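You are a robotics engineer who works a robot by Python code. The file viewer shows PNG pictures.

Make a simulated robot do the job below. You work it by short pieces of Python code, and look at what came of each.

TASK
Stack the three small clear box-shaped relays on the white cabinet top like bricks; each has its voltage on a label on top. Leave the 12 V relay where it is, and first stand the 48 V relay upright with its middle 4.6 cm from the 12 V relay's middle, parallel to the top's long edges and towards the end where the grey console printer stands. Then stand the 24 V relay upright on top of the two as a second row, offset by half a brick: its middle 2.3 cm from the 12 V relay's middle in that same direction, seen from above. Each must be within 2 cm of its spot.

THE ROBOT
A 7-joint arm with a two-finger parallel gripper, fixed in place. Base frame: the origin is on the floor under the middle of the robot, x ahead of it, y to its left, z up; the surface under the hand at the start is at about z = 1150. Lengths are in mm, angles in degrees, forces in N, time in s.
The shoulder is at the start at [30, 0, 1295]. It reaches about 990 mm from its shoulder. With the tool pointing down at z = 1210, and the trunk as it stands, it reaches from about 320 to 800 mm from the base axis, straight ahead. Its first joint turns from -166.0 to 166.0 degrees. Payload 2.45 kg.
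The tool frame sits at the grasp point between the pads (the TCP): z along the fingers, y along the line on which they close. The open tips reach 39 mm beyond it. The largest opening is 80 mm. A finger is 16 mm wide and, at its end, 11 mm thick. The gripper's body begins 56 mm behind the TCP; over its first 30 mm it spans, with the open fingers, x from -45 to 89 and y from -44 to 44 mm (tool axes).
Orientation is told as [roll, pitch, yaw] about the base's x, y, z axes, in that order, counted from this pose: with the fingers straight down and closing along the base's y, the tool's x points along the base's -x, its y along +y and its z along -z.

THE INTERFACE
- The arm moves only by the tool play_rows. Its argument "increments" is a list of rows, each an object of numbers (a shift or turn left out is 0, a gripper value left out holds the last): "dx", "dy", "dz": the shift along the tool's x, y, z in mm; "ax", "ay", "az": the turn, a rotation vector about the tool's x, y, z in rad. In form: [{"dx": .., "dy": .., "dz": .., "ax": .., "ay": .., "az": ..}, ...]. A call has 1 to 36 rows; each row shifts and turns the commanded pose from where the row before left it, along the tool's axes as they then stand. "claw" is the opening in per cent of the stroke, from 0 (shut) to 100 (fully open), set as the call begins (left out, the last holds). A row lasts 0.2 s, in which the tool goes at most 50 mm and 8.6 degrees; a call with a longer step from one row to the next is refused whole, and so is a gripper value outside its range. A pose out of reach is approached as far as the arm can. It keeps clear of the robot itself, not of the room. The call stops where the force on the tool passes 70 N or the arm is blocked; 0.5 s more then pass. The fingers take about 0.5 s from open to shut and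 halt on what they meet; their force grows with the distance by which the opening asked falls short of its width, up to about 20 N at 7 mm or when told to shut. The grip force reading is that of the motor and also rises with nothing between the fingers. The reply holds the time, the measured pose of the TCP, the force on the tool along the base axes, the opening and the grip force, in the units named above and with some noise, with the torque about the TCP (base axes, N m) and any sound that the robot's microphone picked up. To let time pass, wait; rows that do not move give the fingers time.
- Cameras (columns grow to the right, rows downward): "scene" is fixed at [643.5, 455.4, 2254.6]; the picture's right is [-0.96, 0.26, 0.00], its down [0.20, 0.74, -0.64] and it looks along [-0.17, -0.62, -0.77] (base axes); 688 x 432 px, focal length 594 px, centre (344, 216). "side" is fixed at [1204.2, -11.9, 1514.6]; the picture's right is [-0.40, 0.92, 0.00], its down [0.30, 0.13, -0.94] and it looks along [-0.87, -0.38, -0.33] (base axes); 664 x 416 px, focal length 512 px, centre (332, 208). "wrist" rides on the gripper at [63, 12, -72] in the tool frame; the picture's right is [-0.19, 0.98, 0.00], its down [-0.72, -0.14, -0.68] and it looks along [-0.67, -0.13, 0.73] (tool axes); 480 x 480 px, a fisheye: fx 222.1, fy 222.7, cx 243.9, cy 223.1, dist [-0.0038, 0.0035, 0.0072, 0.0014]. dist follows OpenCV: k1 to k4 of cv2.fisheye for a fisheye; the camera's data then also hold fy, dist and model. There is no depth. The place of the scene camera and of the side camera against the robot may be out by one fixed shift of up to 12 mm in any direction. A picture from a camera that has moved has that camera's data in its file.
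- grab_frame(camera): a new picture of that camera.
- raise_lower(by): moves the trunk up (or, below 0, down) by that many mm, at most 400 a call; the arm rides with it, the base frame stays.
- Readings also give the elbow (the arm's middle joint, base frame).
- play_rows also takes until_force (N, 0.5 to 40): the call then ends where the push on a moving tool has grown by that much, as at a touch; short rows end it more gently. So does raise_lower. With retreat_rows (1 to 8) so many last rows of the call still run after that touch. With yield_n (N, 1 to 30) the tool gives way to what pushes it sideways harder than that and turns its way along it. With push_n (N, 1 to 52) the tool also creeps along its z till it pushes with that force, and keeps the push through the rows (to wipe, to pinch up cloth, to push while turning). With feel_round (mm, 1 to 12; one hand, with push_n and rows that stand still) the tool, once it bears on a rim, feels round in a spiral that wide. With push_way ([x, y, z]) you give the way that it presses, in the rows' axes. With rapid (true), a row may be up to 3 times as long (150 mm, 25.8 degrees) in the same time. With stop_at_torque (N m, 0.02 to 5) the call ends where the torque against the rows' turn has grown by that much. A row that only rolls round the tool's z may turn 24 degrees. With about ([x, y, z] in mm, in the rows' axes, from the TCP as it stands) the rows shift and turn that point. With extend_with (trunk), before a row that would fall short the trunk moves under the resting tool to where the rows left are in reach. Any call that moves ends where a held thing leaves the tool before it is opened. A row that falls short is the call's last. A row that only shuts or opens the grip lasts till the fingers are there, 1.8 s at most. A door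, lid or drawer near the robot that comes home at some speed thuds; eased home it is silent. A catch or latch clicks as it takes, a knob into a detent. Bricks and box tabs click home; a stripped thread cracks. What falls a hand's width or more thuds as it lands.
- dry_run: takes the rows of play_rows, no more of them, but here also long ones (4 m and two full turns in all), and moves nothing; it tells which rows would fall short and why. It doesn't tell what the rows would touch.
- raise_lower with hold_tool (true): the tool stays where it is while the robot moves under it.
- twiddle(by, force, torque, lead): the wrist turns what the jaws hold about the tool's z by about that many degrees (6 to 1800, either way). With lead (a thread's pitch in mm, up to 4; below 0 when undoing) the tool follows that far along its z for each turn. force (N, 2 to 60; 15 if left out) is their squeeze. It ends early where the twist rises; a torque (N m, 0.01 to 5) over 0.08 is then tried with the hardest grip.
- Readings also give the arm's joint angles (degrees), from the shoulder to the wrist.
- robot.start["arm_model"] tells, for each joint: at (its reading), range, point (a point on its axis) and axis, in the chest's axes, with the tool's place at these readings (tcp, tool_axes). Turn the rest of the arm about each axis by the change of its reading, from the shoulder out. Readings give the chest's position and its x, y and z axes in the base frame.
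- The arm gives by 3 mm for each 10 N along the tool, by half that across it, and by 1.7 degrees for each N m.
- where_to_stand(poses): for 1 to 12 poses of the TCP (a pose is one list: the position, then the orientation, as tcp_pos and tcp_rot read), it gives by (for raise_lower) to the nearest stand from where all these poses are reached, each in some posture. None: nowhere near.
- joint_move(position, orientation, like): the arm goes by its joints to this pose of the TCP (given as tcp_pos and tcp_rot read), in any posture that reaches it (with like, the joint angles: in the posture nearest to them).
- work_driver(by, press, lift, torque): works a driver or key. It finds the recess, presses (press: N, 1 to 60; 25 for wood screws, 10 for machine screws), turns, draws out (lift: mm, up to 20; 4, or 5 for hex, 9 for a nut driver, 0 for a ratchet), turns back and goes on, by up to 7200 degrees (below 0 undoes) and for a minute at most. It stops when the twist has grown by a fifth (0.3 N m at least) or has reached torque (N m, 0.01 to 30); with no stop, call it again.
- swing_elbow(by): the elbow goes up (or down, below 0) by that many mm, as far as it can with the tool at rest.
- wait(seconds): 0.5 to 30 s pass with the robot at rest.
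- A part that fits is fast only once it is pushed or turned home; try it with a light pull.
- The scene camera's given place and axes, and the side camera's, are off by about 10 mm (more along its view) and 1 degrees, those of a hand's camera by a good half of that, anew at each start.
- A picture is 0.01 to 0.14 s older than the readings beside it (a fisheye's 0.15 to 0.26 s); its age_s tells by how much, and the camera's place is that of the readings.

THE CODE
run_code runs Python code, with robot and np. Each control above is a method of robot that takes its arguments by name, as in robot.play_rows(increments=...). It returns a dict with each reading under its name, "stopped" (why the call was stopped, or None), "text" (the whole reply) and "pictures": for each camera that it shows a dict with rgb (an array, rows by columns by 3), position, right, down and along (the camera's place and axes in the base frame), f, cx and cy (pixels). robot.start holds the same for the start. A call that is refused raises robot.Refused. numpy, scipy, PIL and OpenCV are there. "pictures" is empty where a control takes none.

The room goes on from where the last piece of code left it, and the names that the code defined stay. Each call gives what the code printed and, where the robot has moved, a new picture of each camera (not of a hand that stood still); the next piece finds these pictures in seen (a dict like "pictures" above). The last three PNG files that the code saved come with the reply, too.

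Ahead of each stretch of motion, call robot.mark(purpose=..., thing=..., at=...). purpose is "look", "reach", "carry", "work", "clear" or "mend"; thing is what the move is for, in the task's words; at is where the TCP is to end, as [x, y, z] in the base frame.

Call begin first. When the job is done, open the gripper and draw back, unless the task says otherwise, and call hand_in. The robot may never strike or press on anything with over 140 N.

Request:
begin()

```text
The code runs in /workdir/runs/start0.
time: 0.0
tcp_pos: [288.3, -423.8, 1382.3]
tcp_rot: [0.0, -0.1, 0.0]
wrist_force: [-0.1, -0.2, 0.6]
moment: [-0.01, -0.02, 0.05]
grip_width: 79.9
gripper_force: 0.1
joint angles: [54.4, 13.3, -5.1, 97.2, 1.3, 69.5, -59.8]
elbow: [105.1, -106.9, 1679.5]
trunk travel left (down, up): [-323.0, 217.0]
chest position: [0.7, 0.1, 1293.9]
chest axes: [[1.0, 0.0004, -0.0002], [-0.0004, 1.0, 0.0001], [0.0002, -0.0001, 1.0]]
at 0 s; pictures: scene, wrist, side
```

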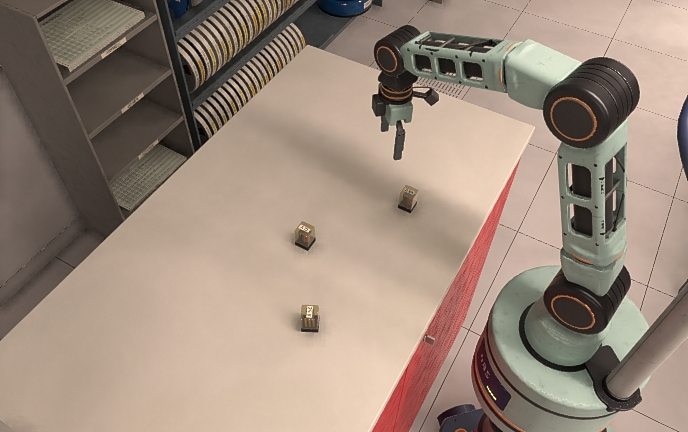

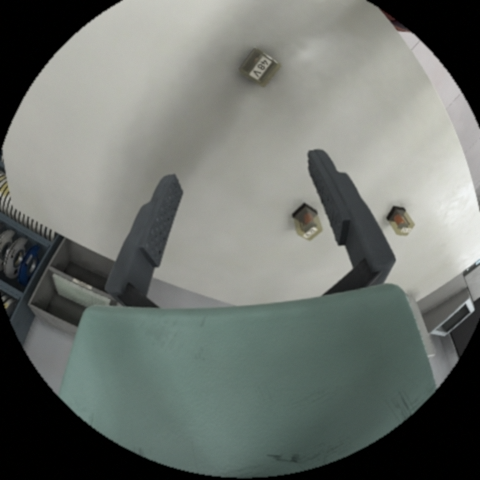

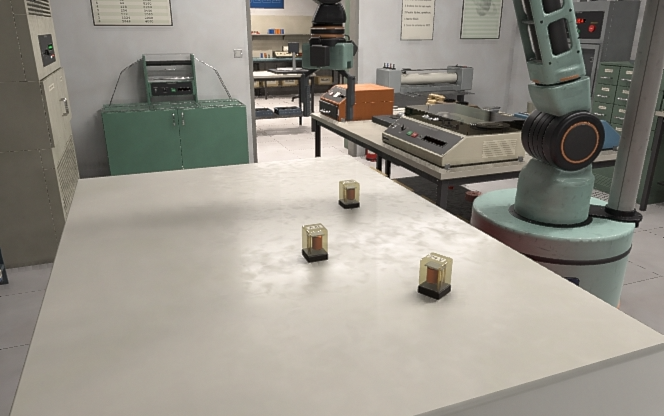

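```python
from PIL import Image
import cv2
print(robot.start.keys())
P=robot.start['pictures']
for k,v in P.items():
    print(k,{a:b for a,b in v.items() if a!='rgb'}, v['rgb'].shape)
print(robot.start['arm_model'])
def crop(img,c,r,s):
    x,y=c
    return Image.fromarray(img).crop((x-r,y-r,x+r,y+r)).resize((2*r*s,2*r*s),Image.LANCZOS)
im=Image.new('RGB',(1200,1200))
for i,c in enumerate([(408,198),(305,236),(310,318)]):
    im.paste(crop(P['scene']['rgb'],c,20,10),(400*i,0))
for i,c in enumerate([(349,194),(315,243),(434,276)]):
    im.paste(crop(P['side']['rgb'],c,25,8),(400*i,400))
for i,c in enumerate([(260,67),(307,221),(401,220)]):
    im.paste(crop(P['wrist']['rgb'],c,25,8),(400*i,800))
im.save('a.png')
Image.fromarray(P['wrist']['rgb']).resize((1200,1200),Image.LANCZOS).save('b.png')
Image.fromarray(P['side']['rgb']).resize((1328,832),Image.LANCZOS).save('c.png')
```

```text
dict_keys(['stopped', 'text', 'time', 'tcp_pos', 'tcp_rot', 'wrist_force', 'moment', 'grip_width', 'gripper_force', 'joint angles', 'elbow', 'trunk travel left (down, up)', 'chest position', 'chest axes', 'pictures', 'arm_model'])
scene {'position': array([ 643.5,  455.4, 2254.6]), 'right': array([-0.9649,  0.2627,  0.    ]), 'down': array([ 0.2019,  0.7415, -0.6399]), 'along': array([-0.1681, -0.6174, -0.7685]), 'f': 593.5, 'cx': 344.0, 'cy': 216.0, 'age_s': 0.081} (432, 688, 3)
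wrist {'position': array([ 226. , -412.1, 1454.1]), 'right': array([1.936e-01, 9.811e-01, 4.000e-04]), 'down': array([ 0.7175, -0.1418,  0.6819]), 'along': array([ 0.6691, -0.1317, -0.7314]), 'f': 222.1, 'cx': 243.9, 'cy': 223.1, 'fy': 222.7, 'dist': array([-0.0038,  0.0035,  0.0072,  0.0014]), 'model': 'fisheye', 'age_s': 0.202} (480, 480, 3)
side {'position': array([1204.2,  -11.9, 1514.6]), 'right': array([-0.3984,  0.9172,  0.    ]), 'down': array([ 0.3026,  0.1314, -0.944 ]), 'along': array([-0.8659, -0.3761, -0.3299]), 'f': 512.3, 'cx': 332.0, 'cy': 208.0, 'age_s': 0.112} (416, 664, 3)
{'at': [54.38, 13.31, -5.14, 97.21, 1.26, 69.53, -59.85], 'range': [[-164.0, 164.0], [-84.0, 118.0], [-147.0, 147.0], [2.0, 147.0], [-164.0, 164.0], [-115.0, 115.0], [-172.0, 172.0]], 'point': [[29.7, 0.1, -172.8], [29.7, 0.1, 0.3], [46.0, -22.6, 118.7], [103.4, -109.0, 386.0], [167.5, -217.5, 381.1], [287.4, -423.7, 292.2], [287.5, -423.7, 222.2]], 'axis': [[0.0002, -0.0001, -1.0], [0.8129, 0.5823, 0.0001], [0.1338, -0.187, 0.9732], [0.8604, 0.5092, -0.0204], [0.471, -0.81, -0.3493], [0.8645, 0.5026, 0.0002], [0.0003, -0.0002, -1.0]], 'slides': [False, False, False, False, False, False, False], 'tcp': [287.5, -423.8, 88.5], 'tool_axes': [[-1.0, -0.0004, -0.0003], [-0.0004, 1.0, -0.0002], [0.0003, -0.0002, -1.0]]}
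at 0 s; pictures: a.png, b.png, c.png
```

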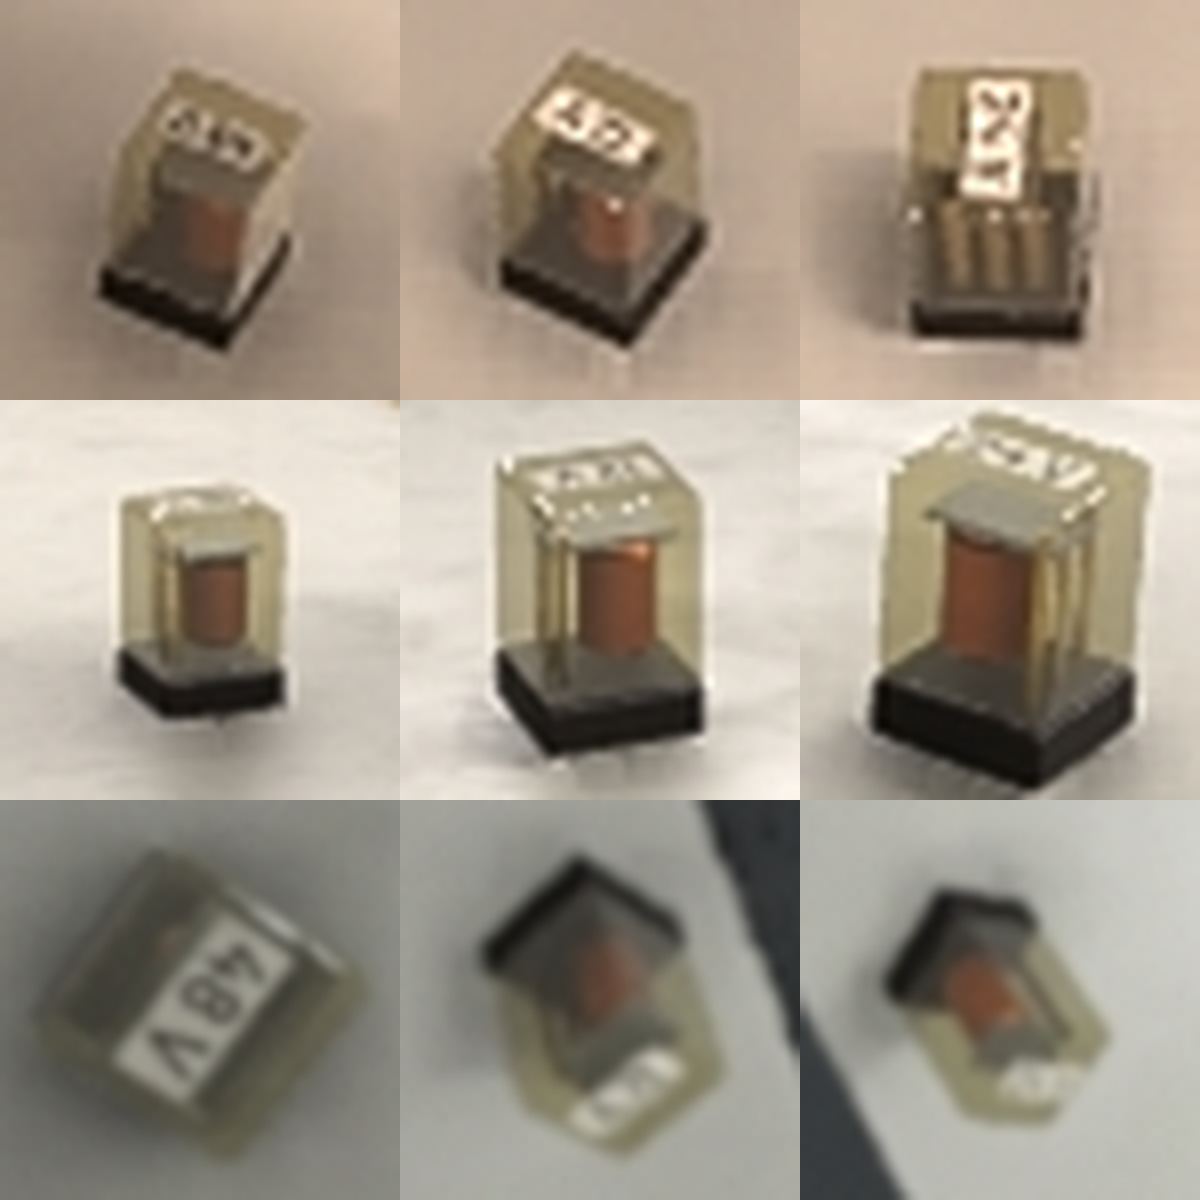

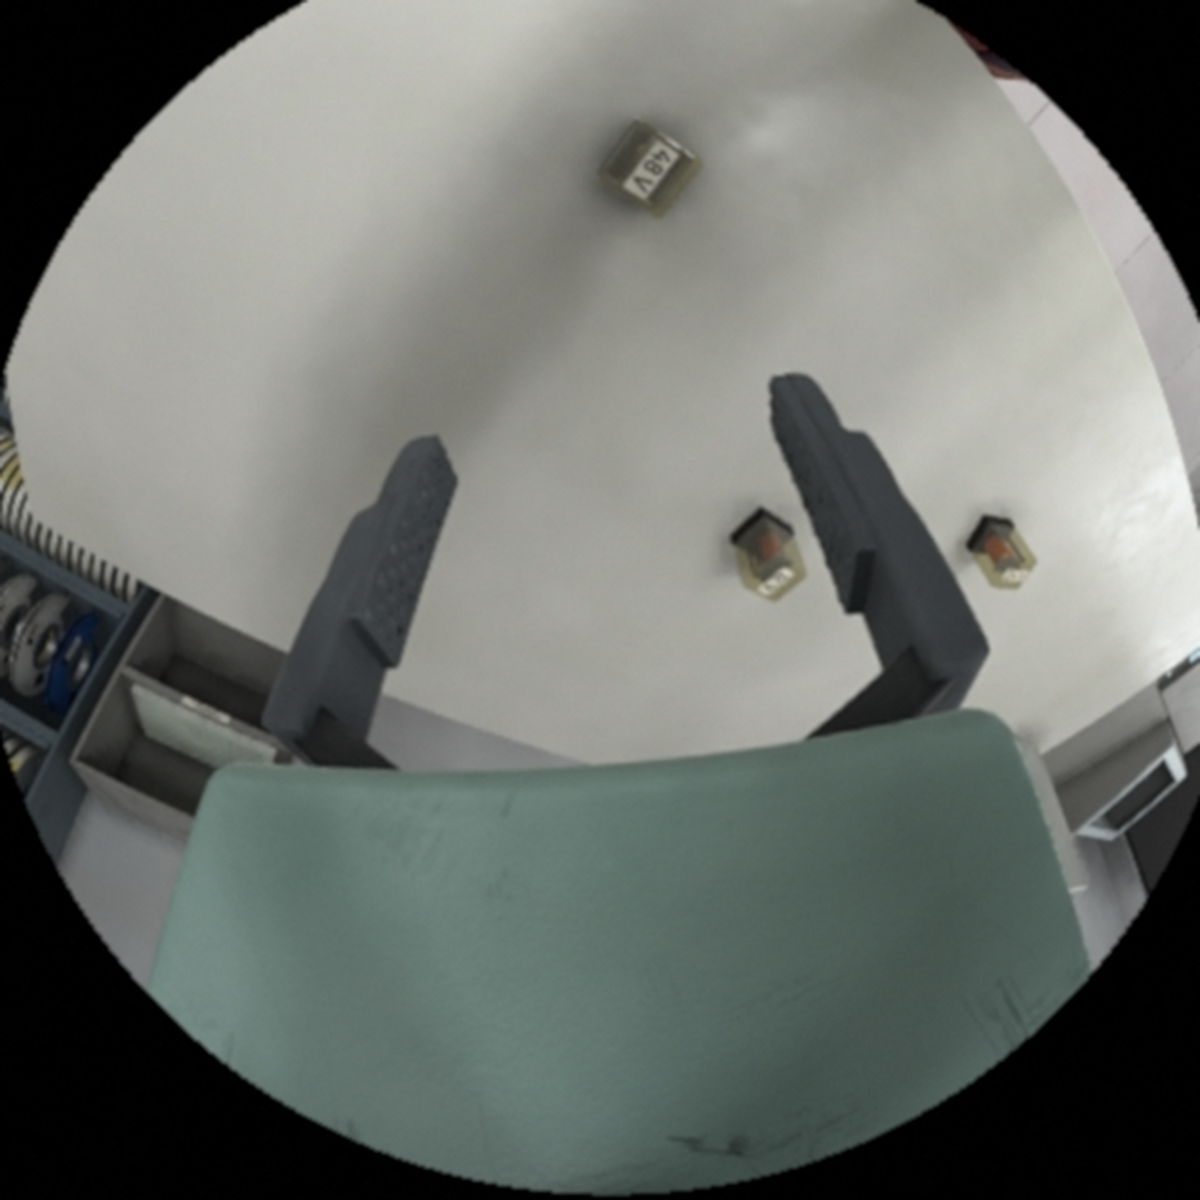

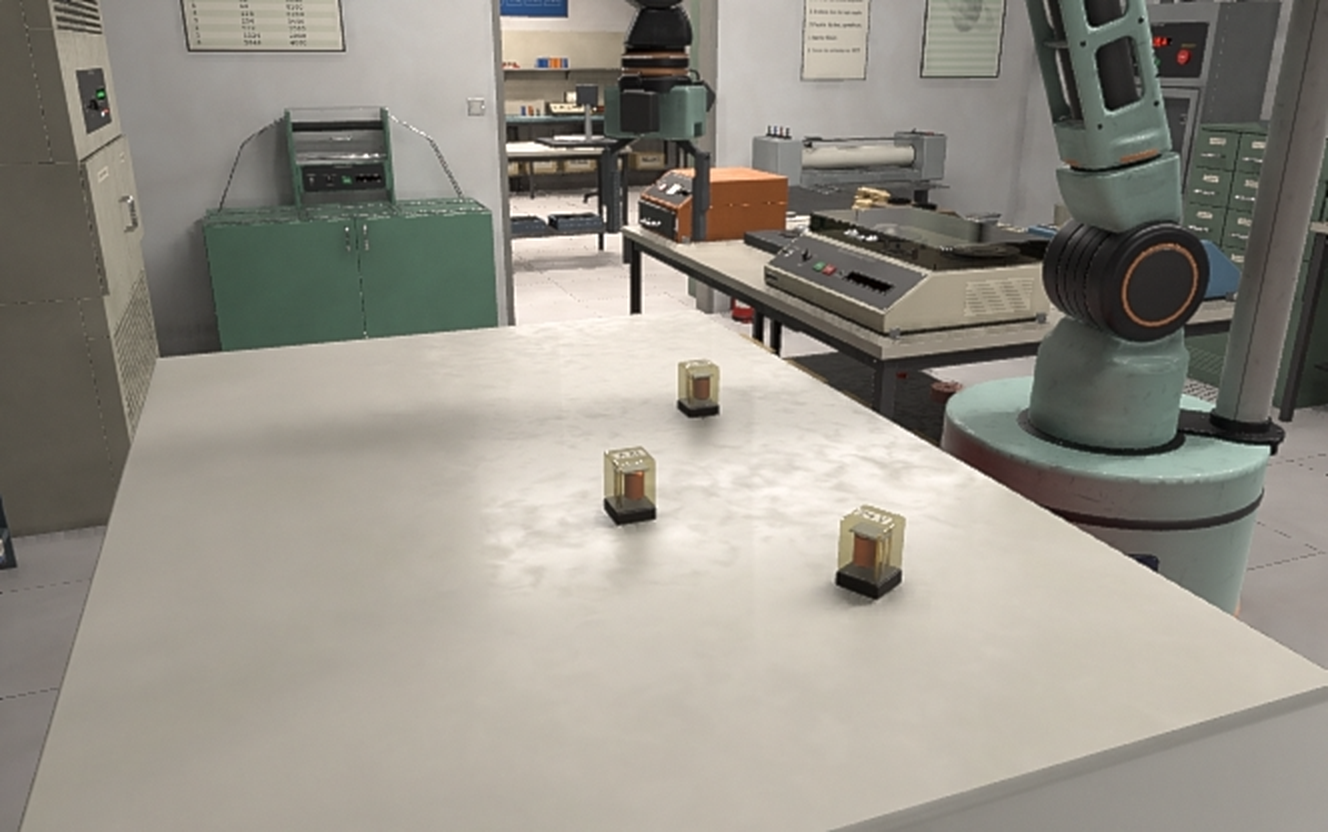

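```python
def ray(cam,u,v):
    if cam.get('model')=='fisheye':
        K=np.array([[cam['f'],0,cam['cx']],[0,cam['fy'],cam['cy']],[0,0,1]])
        x=(u-cam['cx'])/cam['f']; y=(v-cam['cy'])/cam['fy']
        td=np.hypot(x,y); k=cam['dist']; t=td
        for _ in range(30):
            t=t-(t*(1+k[0]*t**2+k[1]*t**4+k[2]*t**6+k[3]*t**8)-td)/(1+3*k[0]*t**2+5*k[1]*t**4+7*k[2]*t**6+9*k[3]*t**8)
        s=np.sin(t)/max(td,1e-9)
        d=cam['right']*x*s+cam['down']*y*s+cam['along']*np.cos(t)
    else:
        d=cam['right']*(u-cam['cx'])/cam['f']+cam['down']*(v-cam['cy'])/cam['f']+cam['along']
    return d/np.linalg.norm(d)
def onz(cam,u,v,z):
    d=ray(cam,u,v); return cam['position']+d*(z-cam['position'][2])/d[2]
def proj(cam,p):
    p=np.asarray(p,float)-cam['position']
    x=p@cam['right'];y=p@cam['down'];z=p@cam['along']
    if cam.get('model')=='fisheye':
        r=np.hypot(x,y); t=np.arctan2(r,z);k=cam['dist']
        td=t*(1+k[0]*t**2+k[1]*t**4+k[2]*t**6+k[3]*t**8)
        return np.stack([cam['cx']+cam['f']*td*x/np.maximum(r,1e-9),cam['cy']+cam['fy']*td*y/np.maximum(r,1e-9)],-1)
    return np.stack([cam['cx']+cam['f']*x/z,cam['cy']+cam['f']*y/z],-1)
def tri(obs):
    A=np.zeros((3,3));b=np.zeros(3)
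    for cam,u,v in obs:
        d=ray(cam,u,v);M=np.eye(3)-np.outer(d,d);A+=M;b+=M@cam['position']
    p=np.linalg.solve(A,b)
    return p,[np.round(proj(c,p)-[u,v],1) for c,u,v in obs]
np.set_printoptions(precision=1,suppress=True)
S,D,W=P['scene'],P['side'],P['wrist']
print('scene edges');
for uv in [(308,45),(535,126),(371,431),(0,342)]: print(uv,onz(S,*uv,1150))
print('side')
for uv in [(79,179),(349,155),(663,338),(410,415),(10,415)]: print(uv,onz(D,*uv,1150))
print('48',tri([(S,409.3,191.5),(D,348.5,181.5),(W,260.3,68)]))
print('12',tri([(S,304.3,228.3),(D,314.5,227),(W,310,232.8)]))
print('24',tri([(S,309.5,311.7),(D,436.5,257.5),(W,406,230)]))
def view(cam,d,fov=70,n=800):
    d=np.array(d,float);d/=np.linalg.norm(d);r=np.cross(d,[0,0,1]);r/=np.linalg.norm(r);dn=np.cross(d,r)
    f=n/2/np.tan(np.radians(fov/2));u,v=np.meshgrid(np.arange(n)-n/2,np.arange(n)-n/2)
    pts=cam['position']+d*f+u[...,None]*r+v[...,None]*dn
    m=proj(cam,pts).astype(np.float32)
    return cv2.remap(cam['rgb'],m[...,0],m[...,1],cv2.INTER_CUBIC)
Image.fromarray(view(W,[0.7,0.7,-0.3],70)).save('a.png')
Image.fromarray(S['rgb']).resize((1376,864),Image.LANCZOS).save('b.png')
Image.fromarray(D['rgb'][30:190,280:560]).resize((1400,800),Image.LANCZOS).save('c.png')
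```

```text
scene edges
(308, 45) [  326.3 -1146.2  1150. ]
(535, 126) [-194.2 -606.2 1150. ]
(371, 431) [ 490.2   83.4 1150. ]
(0, 342) [1173.6 -292.4 1150. ]
side
(79, 179) [  299.1 -1115.1  1150. ]
(349, 155) [-225.1 -575.9 1150. ]
(663, 338) [ 534.1  148.1 1150. ]
(410, 415) [ 792.  -105.9 1150. ]
(10, 415) [ 951.4 -472.9 1150. ]
48 (array([ 245. , -398.9, 1216.9]), [array([3. , 3.2]), array([-3.5, -2.2]), array([0.3, 3.3])])
12 (array([ 502.8, -356.6, 1210.2]), [array([5. , 4.6]), array([-5. , -0.8]), array([-0.9,  5.1])])
24 (array([ 541.3, -148.4, 1208.4]), [array([4.7, 4.3]), array([-6.5,  0.2]), array([0.4, 4. ])])
at 0 s; pictures: a.png, b.png, c.png
```

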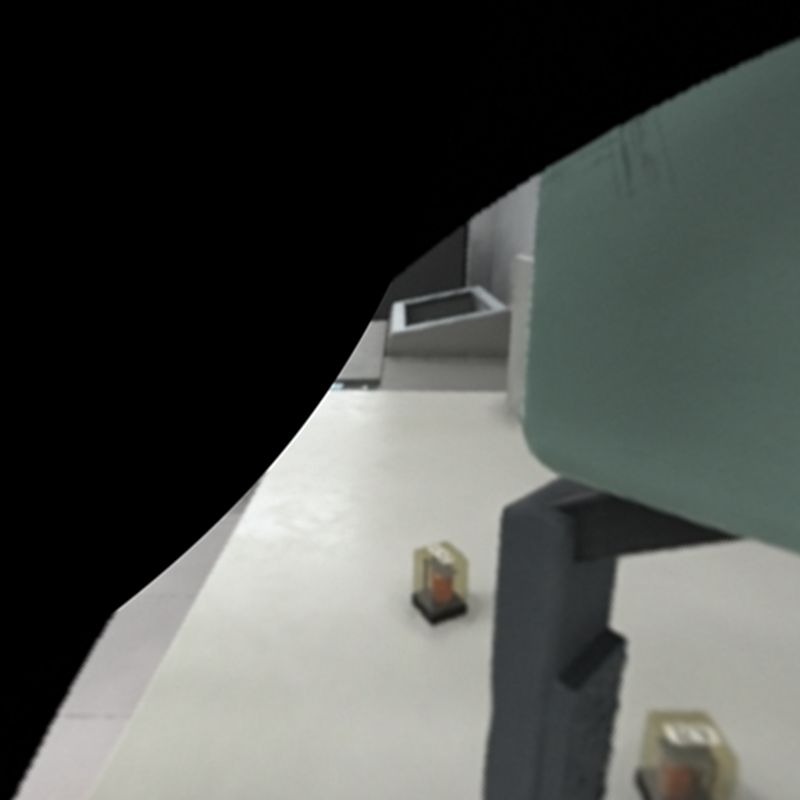

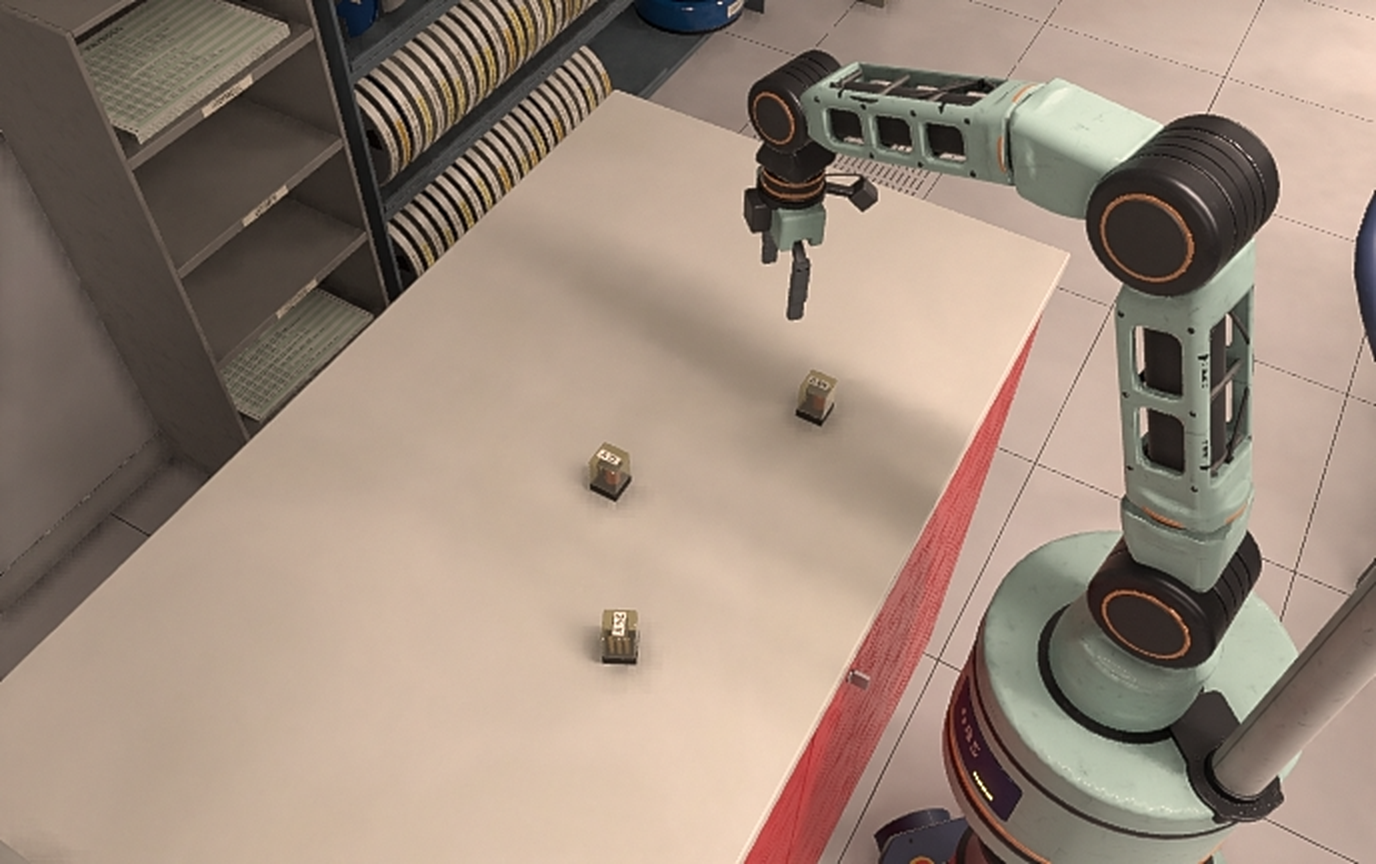

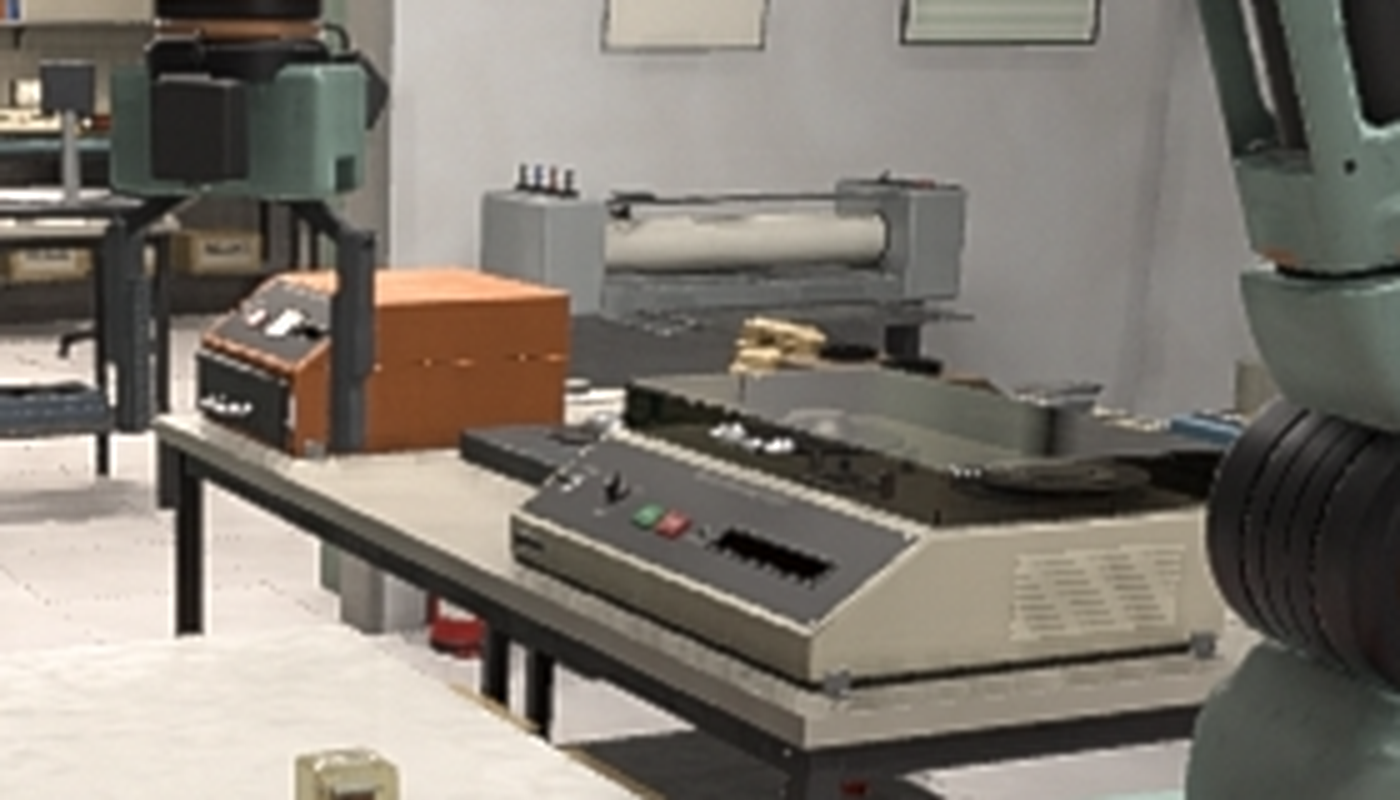

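```python
def grab(name,n=8):
    fr=[]
    for i in range(n):
        r=robot.grab_frame(camera=name); c=r['pictures'][name]; fr.append(c['rgb'].astype(float))
    c=dict(c); c['rgb']=np.clip(np.mean(fr,0),0,255).astype(np.uint8); c['std']=np.std(fr,0).mean()
    c['tcp']=r.get('tcp_pos'); c['rot']=r.get('tcp_rot')
    return c
S0,D0,W0=grab('scene'),grab('side'),grab('wrist')
print(S0['std'],W0['std'],W0['position'],W0['tcp'])
from PIL import ImageDraw
def gcrop(img,c,r,s,step=5):
    x,y=int(c[0]),int(c[1])
    im=Image.fromarray(img).crop((x-r,y-r,x+r,y+r)).resize((2*r*s,2*r*s),Image.BICUBIC)
    d=ImageDraw.Draw(im)
    for u in range(x-r,x+r):
        if u%step==0:
            X=(u-(x-r)+.5)*s; d.line([X,0,X,8],fill='blue'); d.text((X-8,10),str(u),fill='blue')
    for v in range(y-r,y+r):
        if v%step==0:
            Y=(v-(y-r)+.5)*s; d.line([0,Y,8,Y],fill='blue'); d.text((10,Y-5),str(v),fill='blue')
    return im
def c2p(c,r,s,X,Y): return (c[0]-r+X/s-.5,c[1]-r+Y/s-.5)
def show(ps):
    ps=np.array(ps);print(ps)
    for a,b in zip(ps[:-1],ps[1:]): print('  len %.1f ang %.1f'%(np.linalg.norm(b-a),np.degrees(np.arctan2(*(b-a)[[1,0]]))))
print('48 wrist');show([onz(W,*c2p((260,67),25,8,*q),1207) for q in [(155,45),(375,190),(232,368),(27,222),(155,45)]])
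print('48 scene');show([onz(S,*c2p((408,198),20,10,*q),1150) for q in [(98,295),(225,353),(290,255)]])
print('12 scene');show([onz(S,*c2p((305,236),20,10,*q),1150) for q in [(100,285),(228,350),(308,242)]])
print('24 scene');show([onz(S,*c2p((310,318),20,10,*q),1150) for q in [(112,337),(283,340)]])
print('12 side');show([onz(D,*c2p((315,243),25,8,*q),1150) for q in [(97,288),(150,358),(305,335)]])
print('24 side');show([onz(D,*c2p((434,276),25,8,*q),1150) for q in [(70,325),(235,392),(335,315)]])
print('48 side');show([onz(D,*c2p((349,194),25,8,*q),1150) for q in [(118,280),(160,320),(285,305)]])
print('12 wrist');show([onz(W,*c2p((307,221),25,8,*q),1150) for q in [(78,150),(180,52),(283,125)]])
print('24 wrist');show([onz(W,*c2p((401,220),25,8,*q),1150) for q in [(82,190),(140,90),(228,98)]])
```

```text
0.6924185549309104 4.363914466996556 [ 226.  -412.1 1454.1] None
48 wrist
[[ 218.4 -400.3 1207. ]
 [ 242.1 -375.9 1207. ]
 [ 264.1 -398.4 1207. ]
 [ 239.2 -420.9 1207. ]
 [ 218.4 -400.3 1207. ]]
  len 34.1 ang 45.9
  len 31.5 ang -45.7
  len 33.6 ang -137.9
  len 29.3 ang 135.3
48 scene
[[ 268.2 -425.4 1150. ]
 [ 244.3 -399.6 1150. ]
 [ 218.4 -425.3 1150. ]]
  len 35.1 ang 132.8
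  len 36.5 ang -135.3
12 scene
[[ 535.5 -380.4 1150. ]
 [ 510.9 -354.2 1150. ]
 [ 485.8 -379.9 1150. ]]
  len 35.9 ang 133.2
  len 36.0 ang -134.4
24 scene
[[ 571.1 -154.2 1150. ]
 [ 536.9 -144.1 1150. ]]
  len 35.7 ang 163.6
12 side
[[ 485.6 -381.  1150. ]
 [ 512.6 -355.2 1150. ]
 [ 489.6 -330.3 1150. ]]
  len 37.3 ang 43.7
  len 33.9 ang 132.8
24 side
[[ 537.7 -164.5 1150. ]
 [ 550.2 -131.2 1150. ]
 [ 514.4 -120.5 1150. ]]
  len 35.6 ang 69.4
  len 37.4 ang 163.4
48 side
[[ 214.  -426.9 1150. ]
 [ 240.4 -403.6 1150. ]
 [ 215.4 -377.1 1150. ]]
  len 35.2 ang 41.5
  len 36.4 ang 133.3
12 wrist
[[ 499.3 -377.4 1150. ]
 [ 474.9 -352.9 1150. ]
 [ 500.7 -328.6 1150. ]]
  len 34.5 ang 134.9
  len 35.4 ang 43.3
24 wrist
[[ 549.  -167.9 1150. ]
 [ 515.9 -158.2 1150. ]
 [ 523.6 -126.2 1150. ]]
  len 34.5 ang 163.6
  len 32.9 ang 76.5
at 0 s; pictures: none, as the robot has not moved
```

```python
from scipy.spatial.transform import Rotation as Rot
R0=np.diag([-1.,1,-1])
def Rof(rot): return Rot.from_euler('xyz',rot,degrees=True).as_matrix()@R0
st=robot.start
T=np.array(st['tcp_pos']);R=Rof(st['tcp_rot'])
s=5;x0,y0=90,130
im=Image.fromarray(np.clip(W0['rgb'][y0:330,x0:410]*1.5,0,255).astype(np.uint8)).resize((320*s,200*s),Image.BICUBIC);d=ImageDraw.Draw(im)
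for sy in(-1,1):
    for z in (39,20,0,-20):
        q=[proj(W0,T+R@np.array([x,sy*40,z])) for x in(-8,8)]
        d.line([((a[0]-x0+.5)*s,(a[1]-y0+.5)*s) for a in q],fill='red')
im.save('a.png')
im=gcrop(D0['rgb'],(332,80),55,9,10);d=ImageDraw.Draw(im)
for sy in(-1,1):
    for z in (39,0,-56):
        a=proj(D0,T+R@np.array([0,sy*40,z]));X,Y=(a[0]-277+.5)*9,(a[1]-25+.5)*9;d.ellipse([X-3,Y-3,X+3,Y+3],fill='red')
im.save('b.png')
im=gcrop(S0['rgb'],(400,125),45,10,10);d=ImageDraw.Draw(im)
for sy in(-1,1):
    for z in (39,0,-56):
        a=proj(S0,T+R@np.array([0,sy*40,z]));X,Y=(a[0]-355+.5)*10,(a[1]-80+.5)*10;d.ellipse([X-3,Y-3,X+3,Y+3],fill='red')
im.save('c.png')
```

```text
at 0 s; pictures: a.png, b.png, c.png
```

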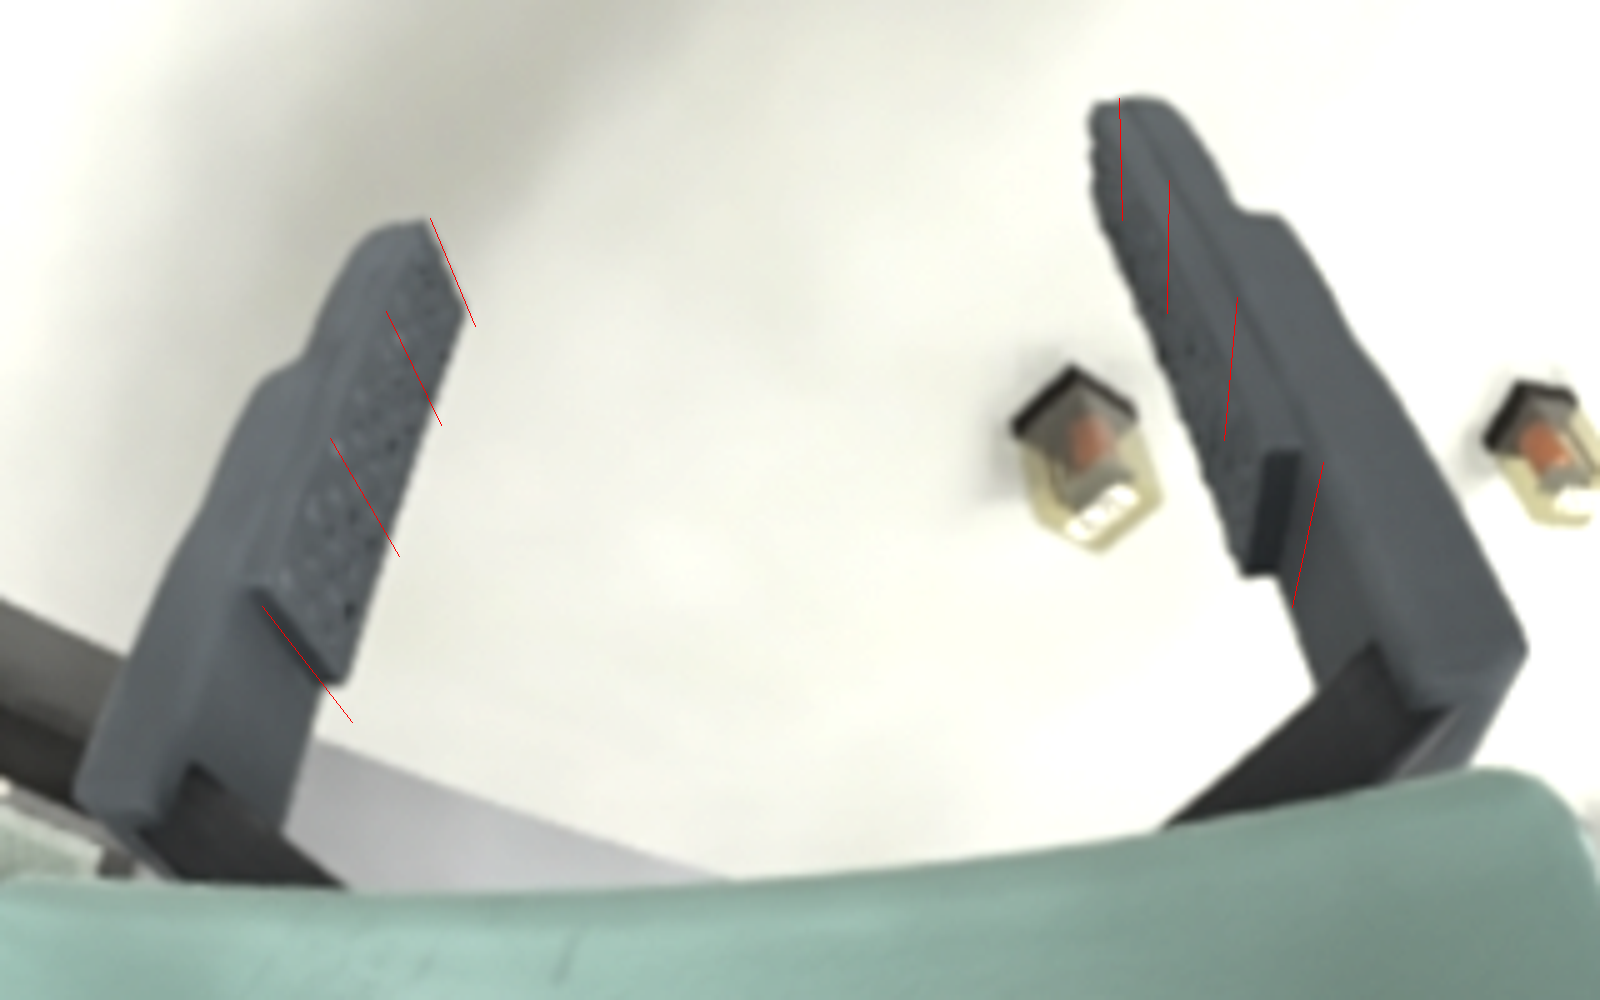

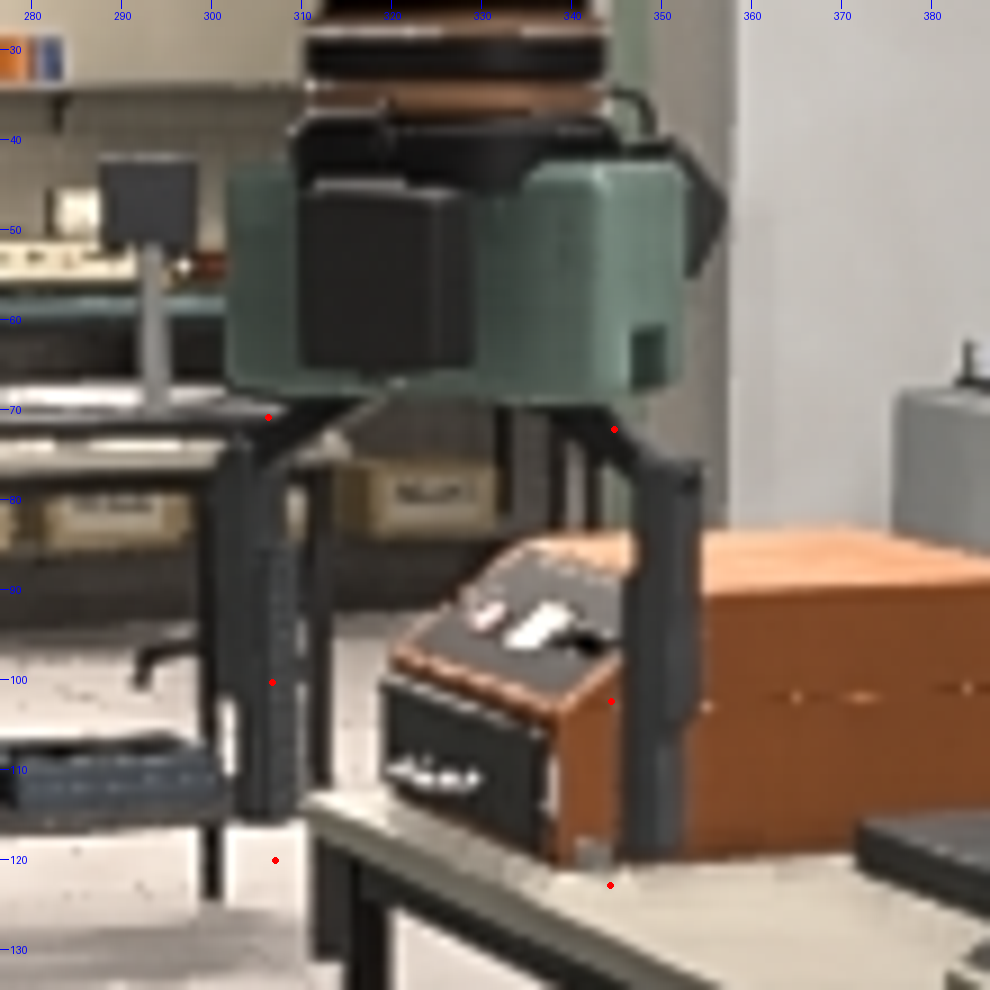

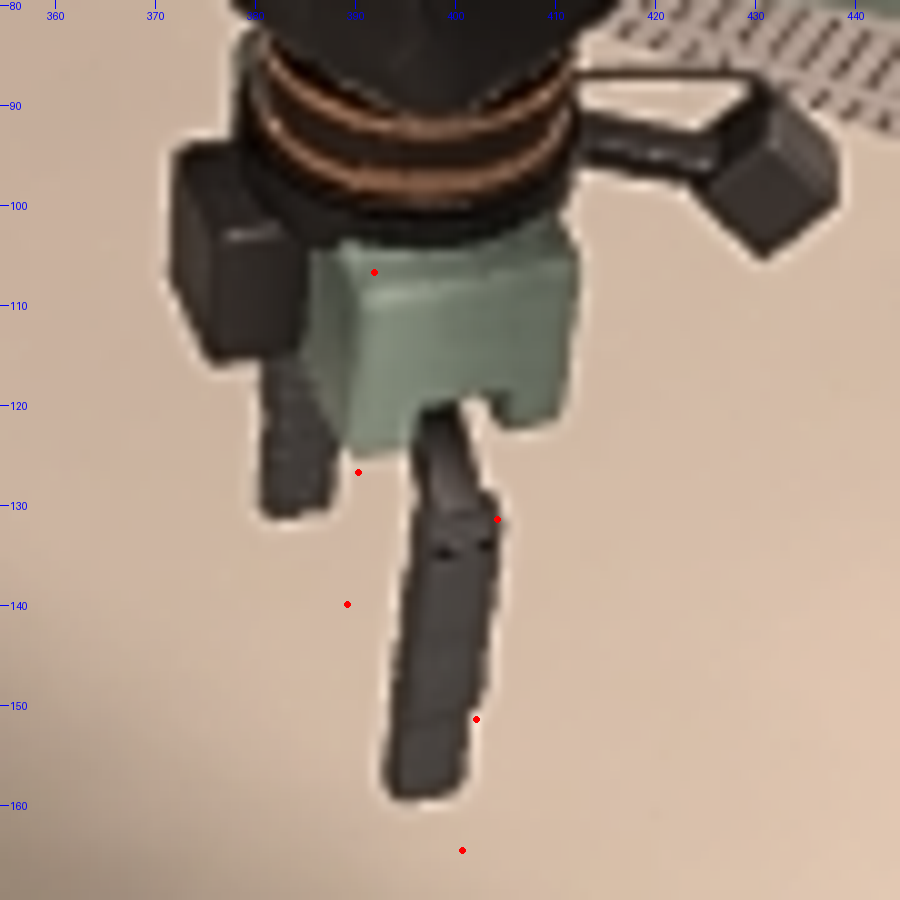

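```python
from scipy.spatial.transform import Slerp
last=robot.start
def rows_for(poses,start=None):
    p,R=start if start else (np.array(last['tcp_pos'],float),Rof(last['tcp_rot']))
    rows=[]
    for q,Q in poses:
        d=R.T@(q-p);a=Rot.from_matrix(R.T@Q).as_rotvec()
        rows.append(dict(zip(['dx','dy','dz','ax','ay','az'],map(float,[*d,*a]))))
        p,R=q,Q
    return rows
def path(wps,yaw,n,blend=40,turn=(0,1)):
    """rounded polyline from the present pose, eased in and out"""
    p0=np.array(last['tcp_pos'],float);pts=[p0]+[np.array(w,float) for w in wps]
    dense=[pts[0]]
    for i in range(1,len(pts)-1):
        a,b,c=pts[i-1:i+2];la,lc=np.linalg.norm(b-a),np.linalg.norm(c-b)
        s=b+(a-b)/la*min(blend,la*(.6 if i==1 else .5));e=b+(c-b)/lc*min(blend,lc*(.9 if i==len(pts)-2 else .5))
        dense+=[(1-t)**2*s+2*t*(1-t)*b+t*t*e for t in np.linspace(0,1,15)]
    dense.append(pts[-1]);dense=np.array(dense)
    L=np.r_[0,np.cumsum(np.linalg.norm(np.diff(dense,axis=0),axis=1)+1e-9)]
    sl=Slerp([0,1],Rot.from_matrix([Rof(last['tcp_rot']),Rof([0,0,yaw])]))
    out=[]
    for t in np.arange(1,n+1)/n:
        u=t*t*(3-2*t)
        w=np.clip((u-turn[0])/(turn[1]-turn[0]),0,1)
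        out.append((np.array([np.interp(u*L[-1],L,dense[:,k]) for k in range(3)]),sl(w).as_matrix()))
    return out
def play(poses,**kw):
    global last
    last=robot.play_rows(increments=rows_for(poses),**kw)
    print(last['text']);return last
ps=path([[241,-399,1280]],44.5,9)
print(robot.dry_run(increments=rows_for(ps))['text'])
robot.mark(purpose='reach',thing='48 V relay',at=[241,-399,1222])
play(ps)
W1=grab('wrist');S1=grab('scene');D1=grab('side');L1=last
Image.fromarray(W1['rgb']).resize((1200,1200),Image.BICUBIC).save('a.png')
Image.fromarray(view(W1,[0.7,0.7,-0.3],70)).save('b.png')
```

```text
every row is in reach
time: 2.2
tcp_pos: [239.4, -398.6, 1280.6]
tcp_rot: [0.2, -0.1, 44.4]
wrist_force: [0.4, 0.2, 0.4]
moment: [-0.01, -0.02, 0.01]
grip_width: 79.9
gripper_force: 0.0
joint angles: [61.1, 13.0, -1.3, 114.5, 0.3, 52.7, -106.9]
elbow: [93.2, -116.5, 1681.2]
joints allow a turn about the tool's z of: [340.0, -70.0]
trunk travel left (down, up): [-323.0, 217.0]
chest position: [0.7, -0.1, 1293.9]
chest axes: [[1.0, 0.0004, -0.0002], [-0.0004, 1.0, 0.0002], [0.0002, -0.0002, 1.0]]
at 2 s; pictures: scene, wrist, side, a.png, b.png
```

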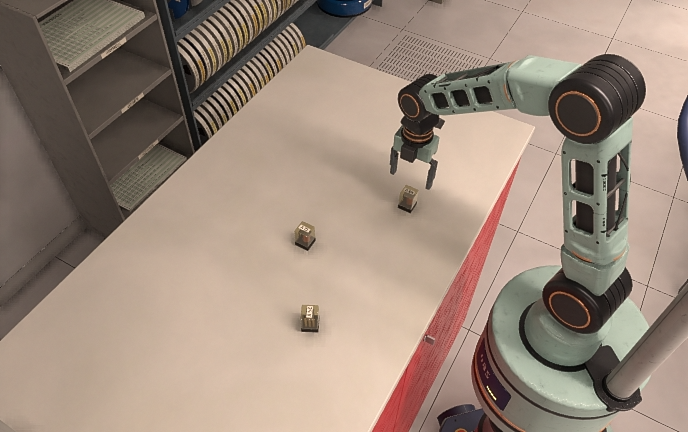

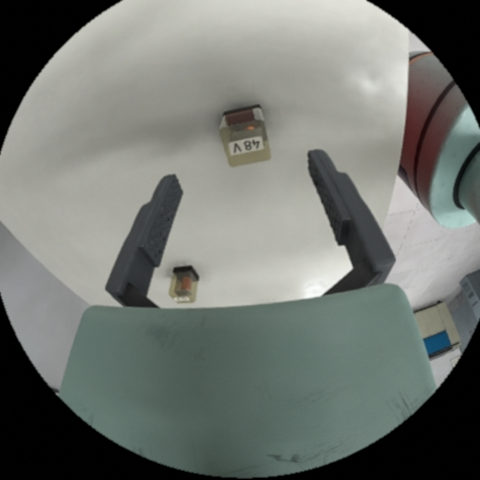

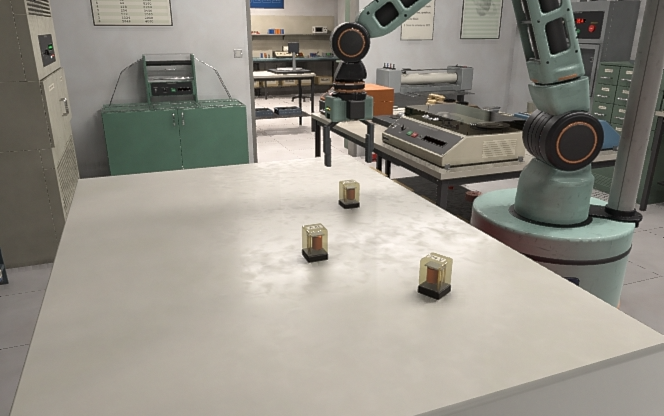

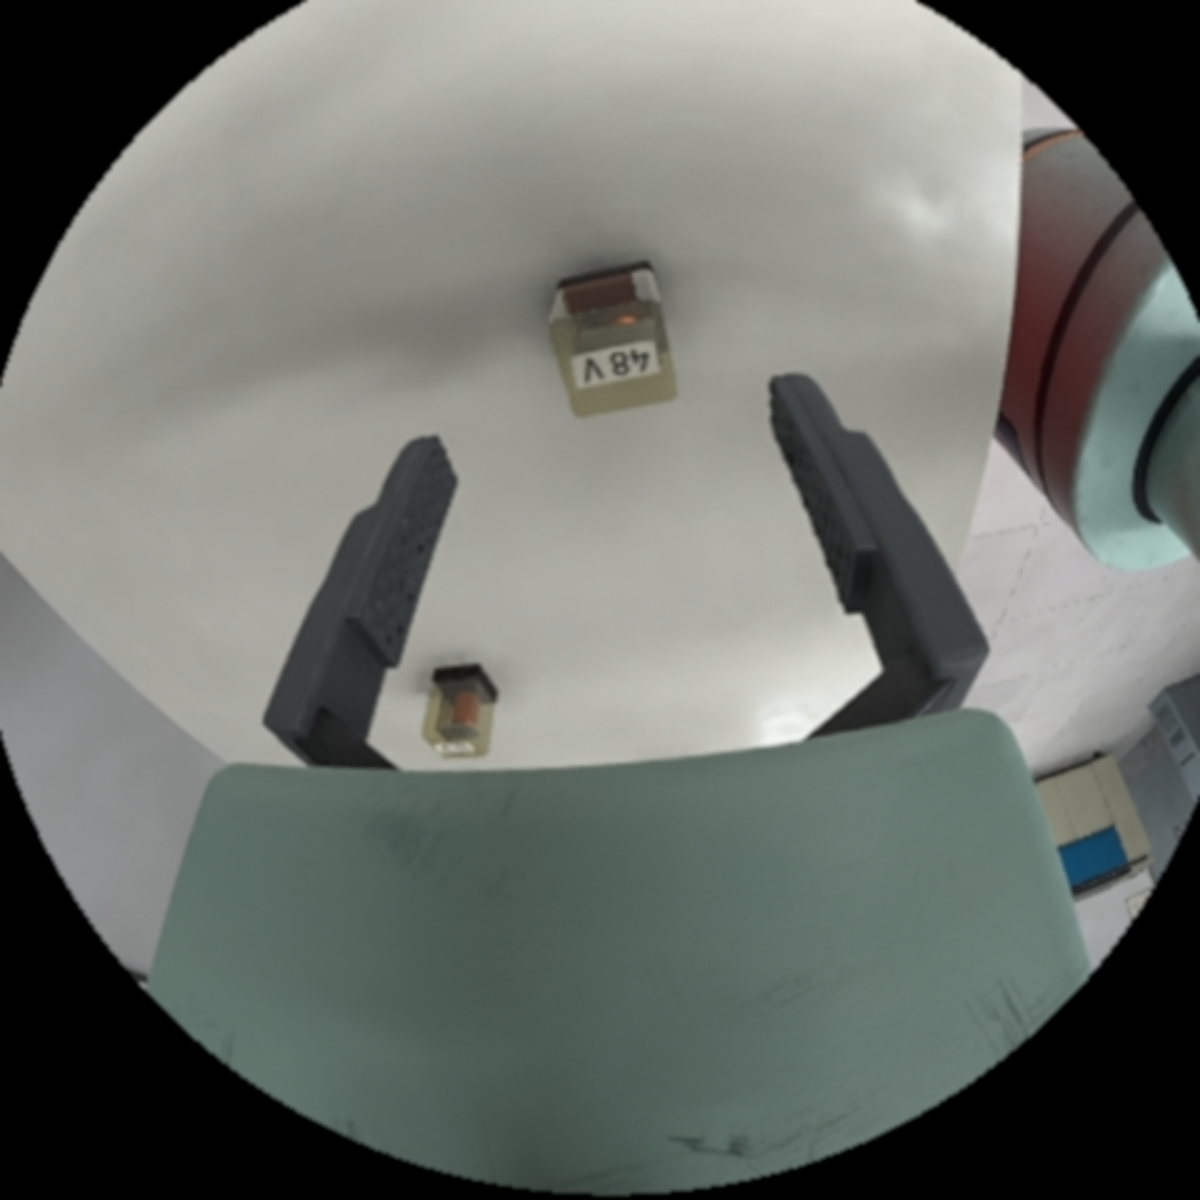

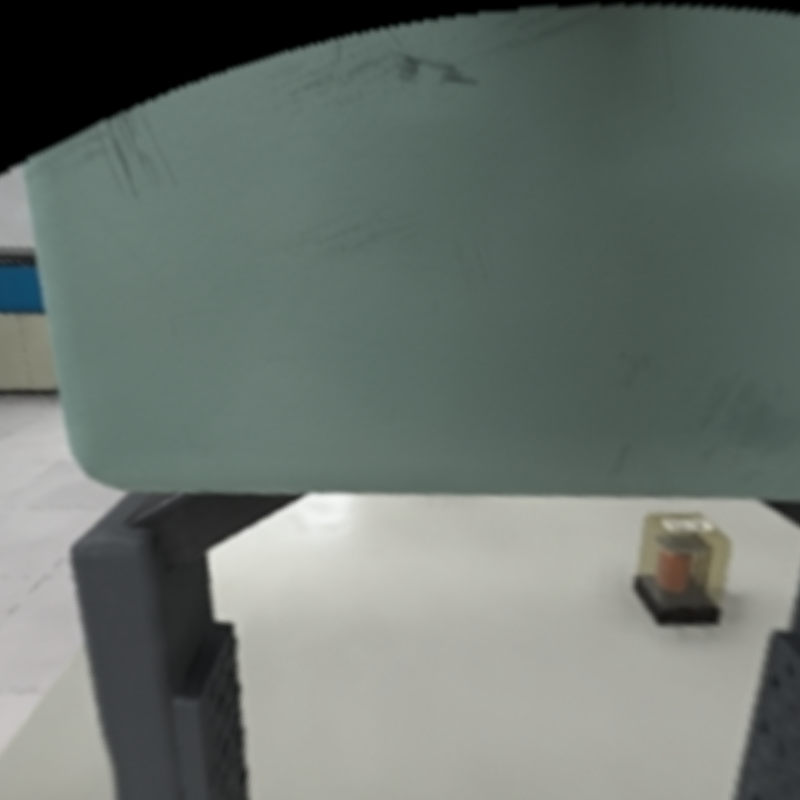

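```python
def br(img,g=1.5): return np.clip(img.astype(float)*g,0,255).astype(np.uint8)
im=Image.new('RGB',(1400,700))
im.paste(gcrop(br(W0['rgb'],1.7),(260,67),25,14),(0,0))
im.paste(gcrop(br(W1['rgb'],1.4),(245,135),35,10),(700,0))
im.save('a.png')
im=Image.new('RGB',(1400,700))
im.paste(gcrop(br(W0['rgb'],1.2),(307,221),25,14),(0,0))
im.paste(gcrop(br(W1['rgb'],1.2),(184,284),25,14),(700,0))
im.save('b.png')
im=Image.new('RGB',(1500,800))
im.paste(Image.fromarray(view(W0,[0.75,0.62,-0.25],35)),(0,0))
im.paste(Image.fromarray(S0['rgb'][362:432,0:70]).resize((400,400),Image.BICUBIC),(800,0))
im.paste(Image.fromarray(D0['rgb'][276:416,384:664]).resize((700,350),Image.BICUBIC),(800,420))
im.save('c.png')
```

```text
at 2 s; pictures: a.png, b.png, c.png
```

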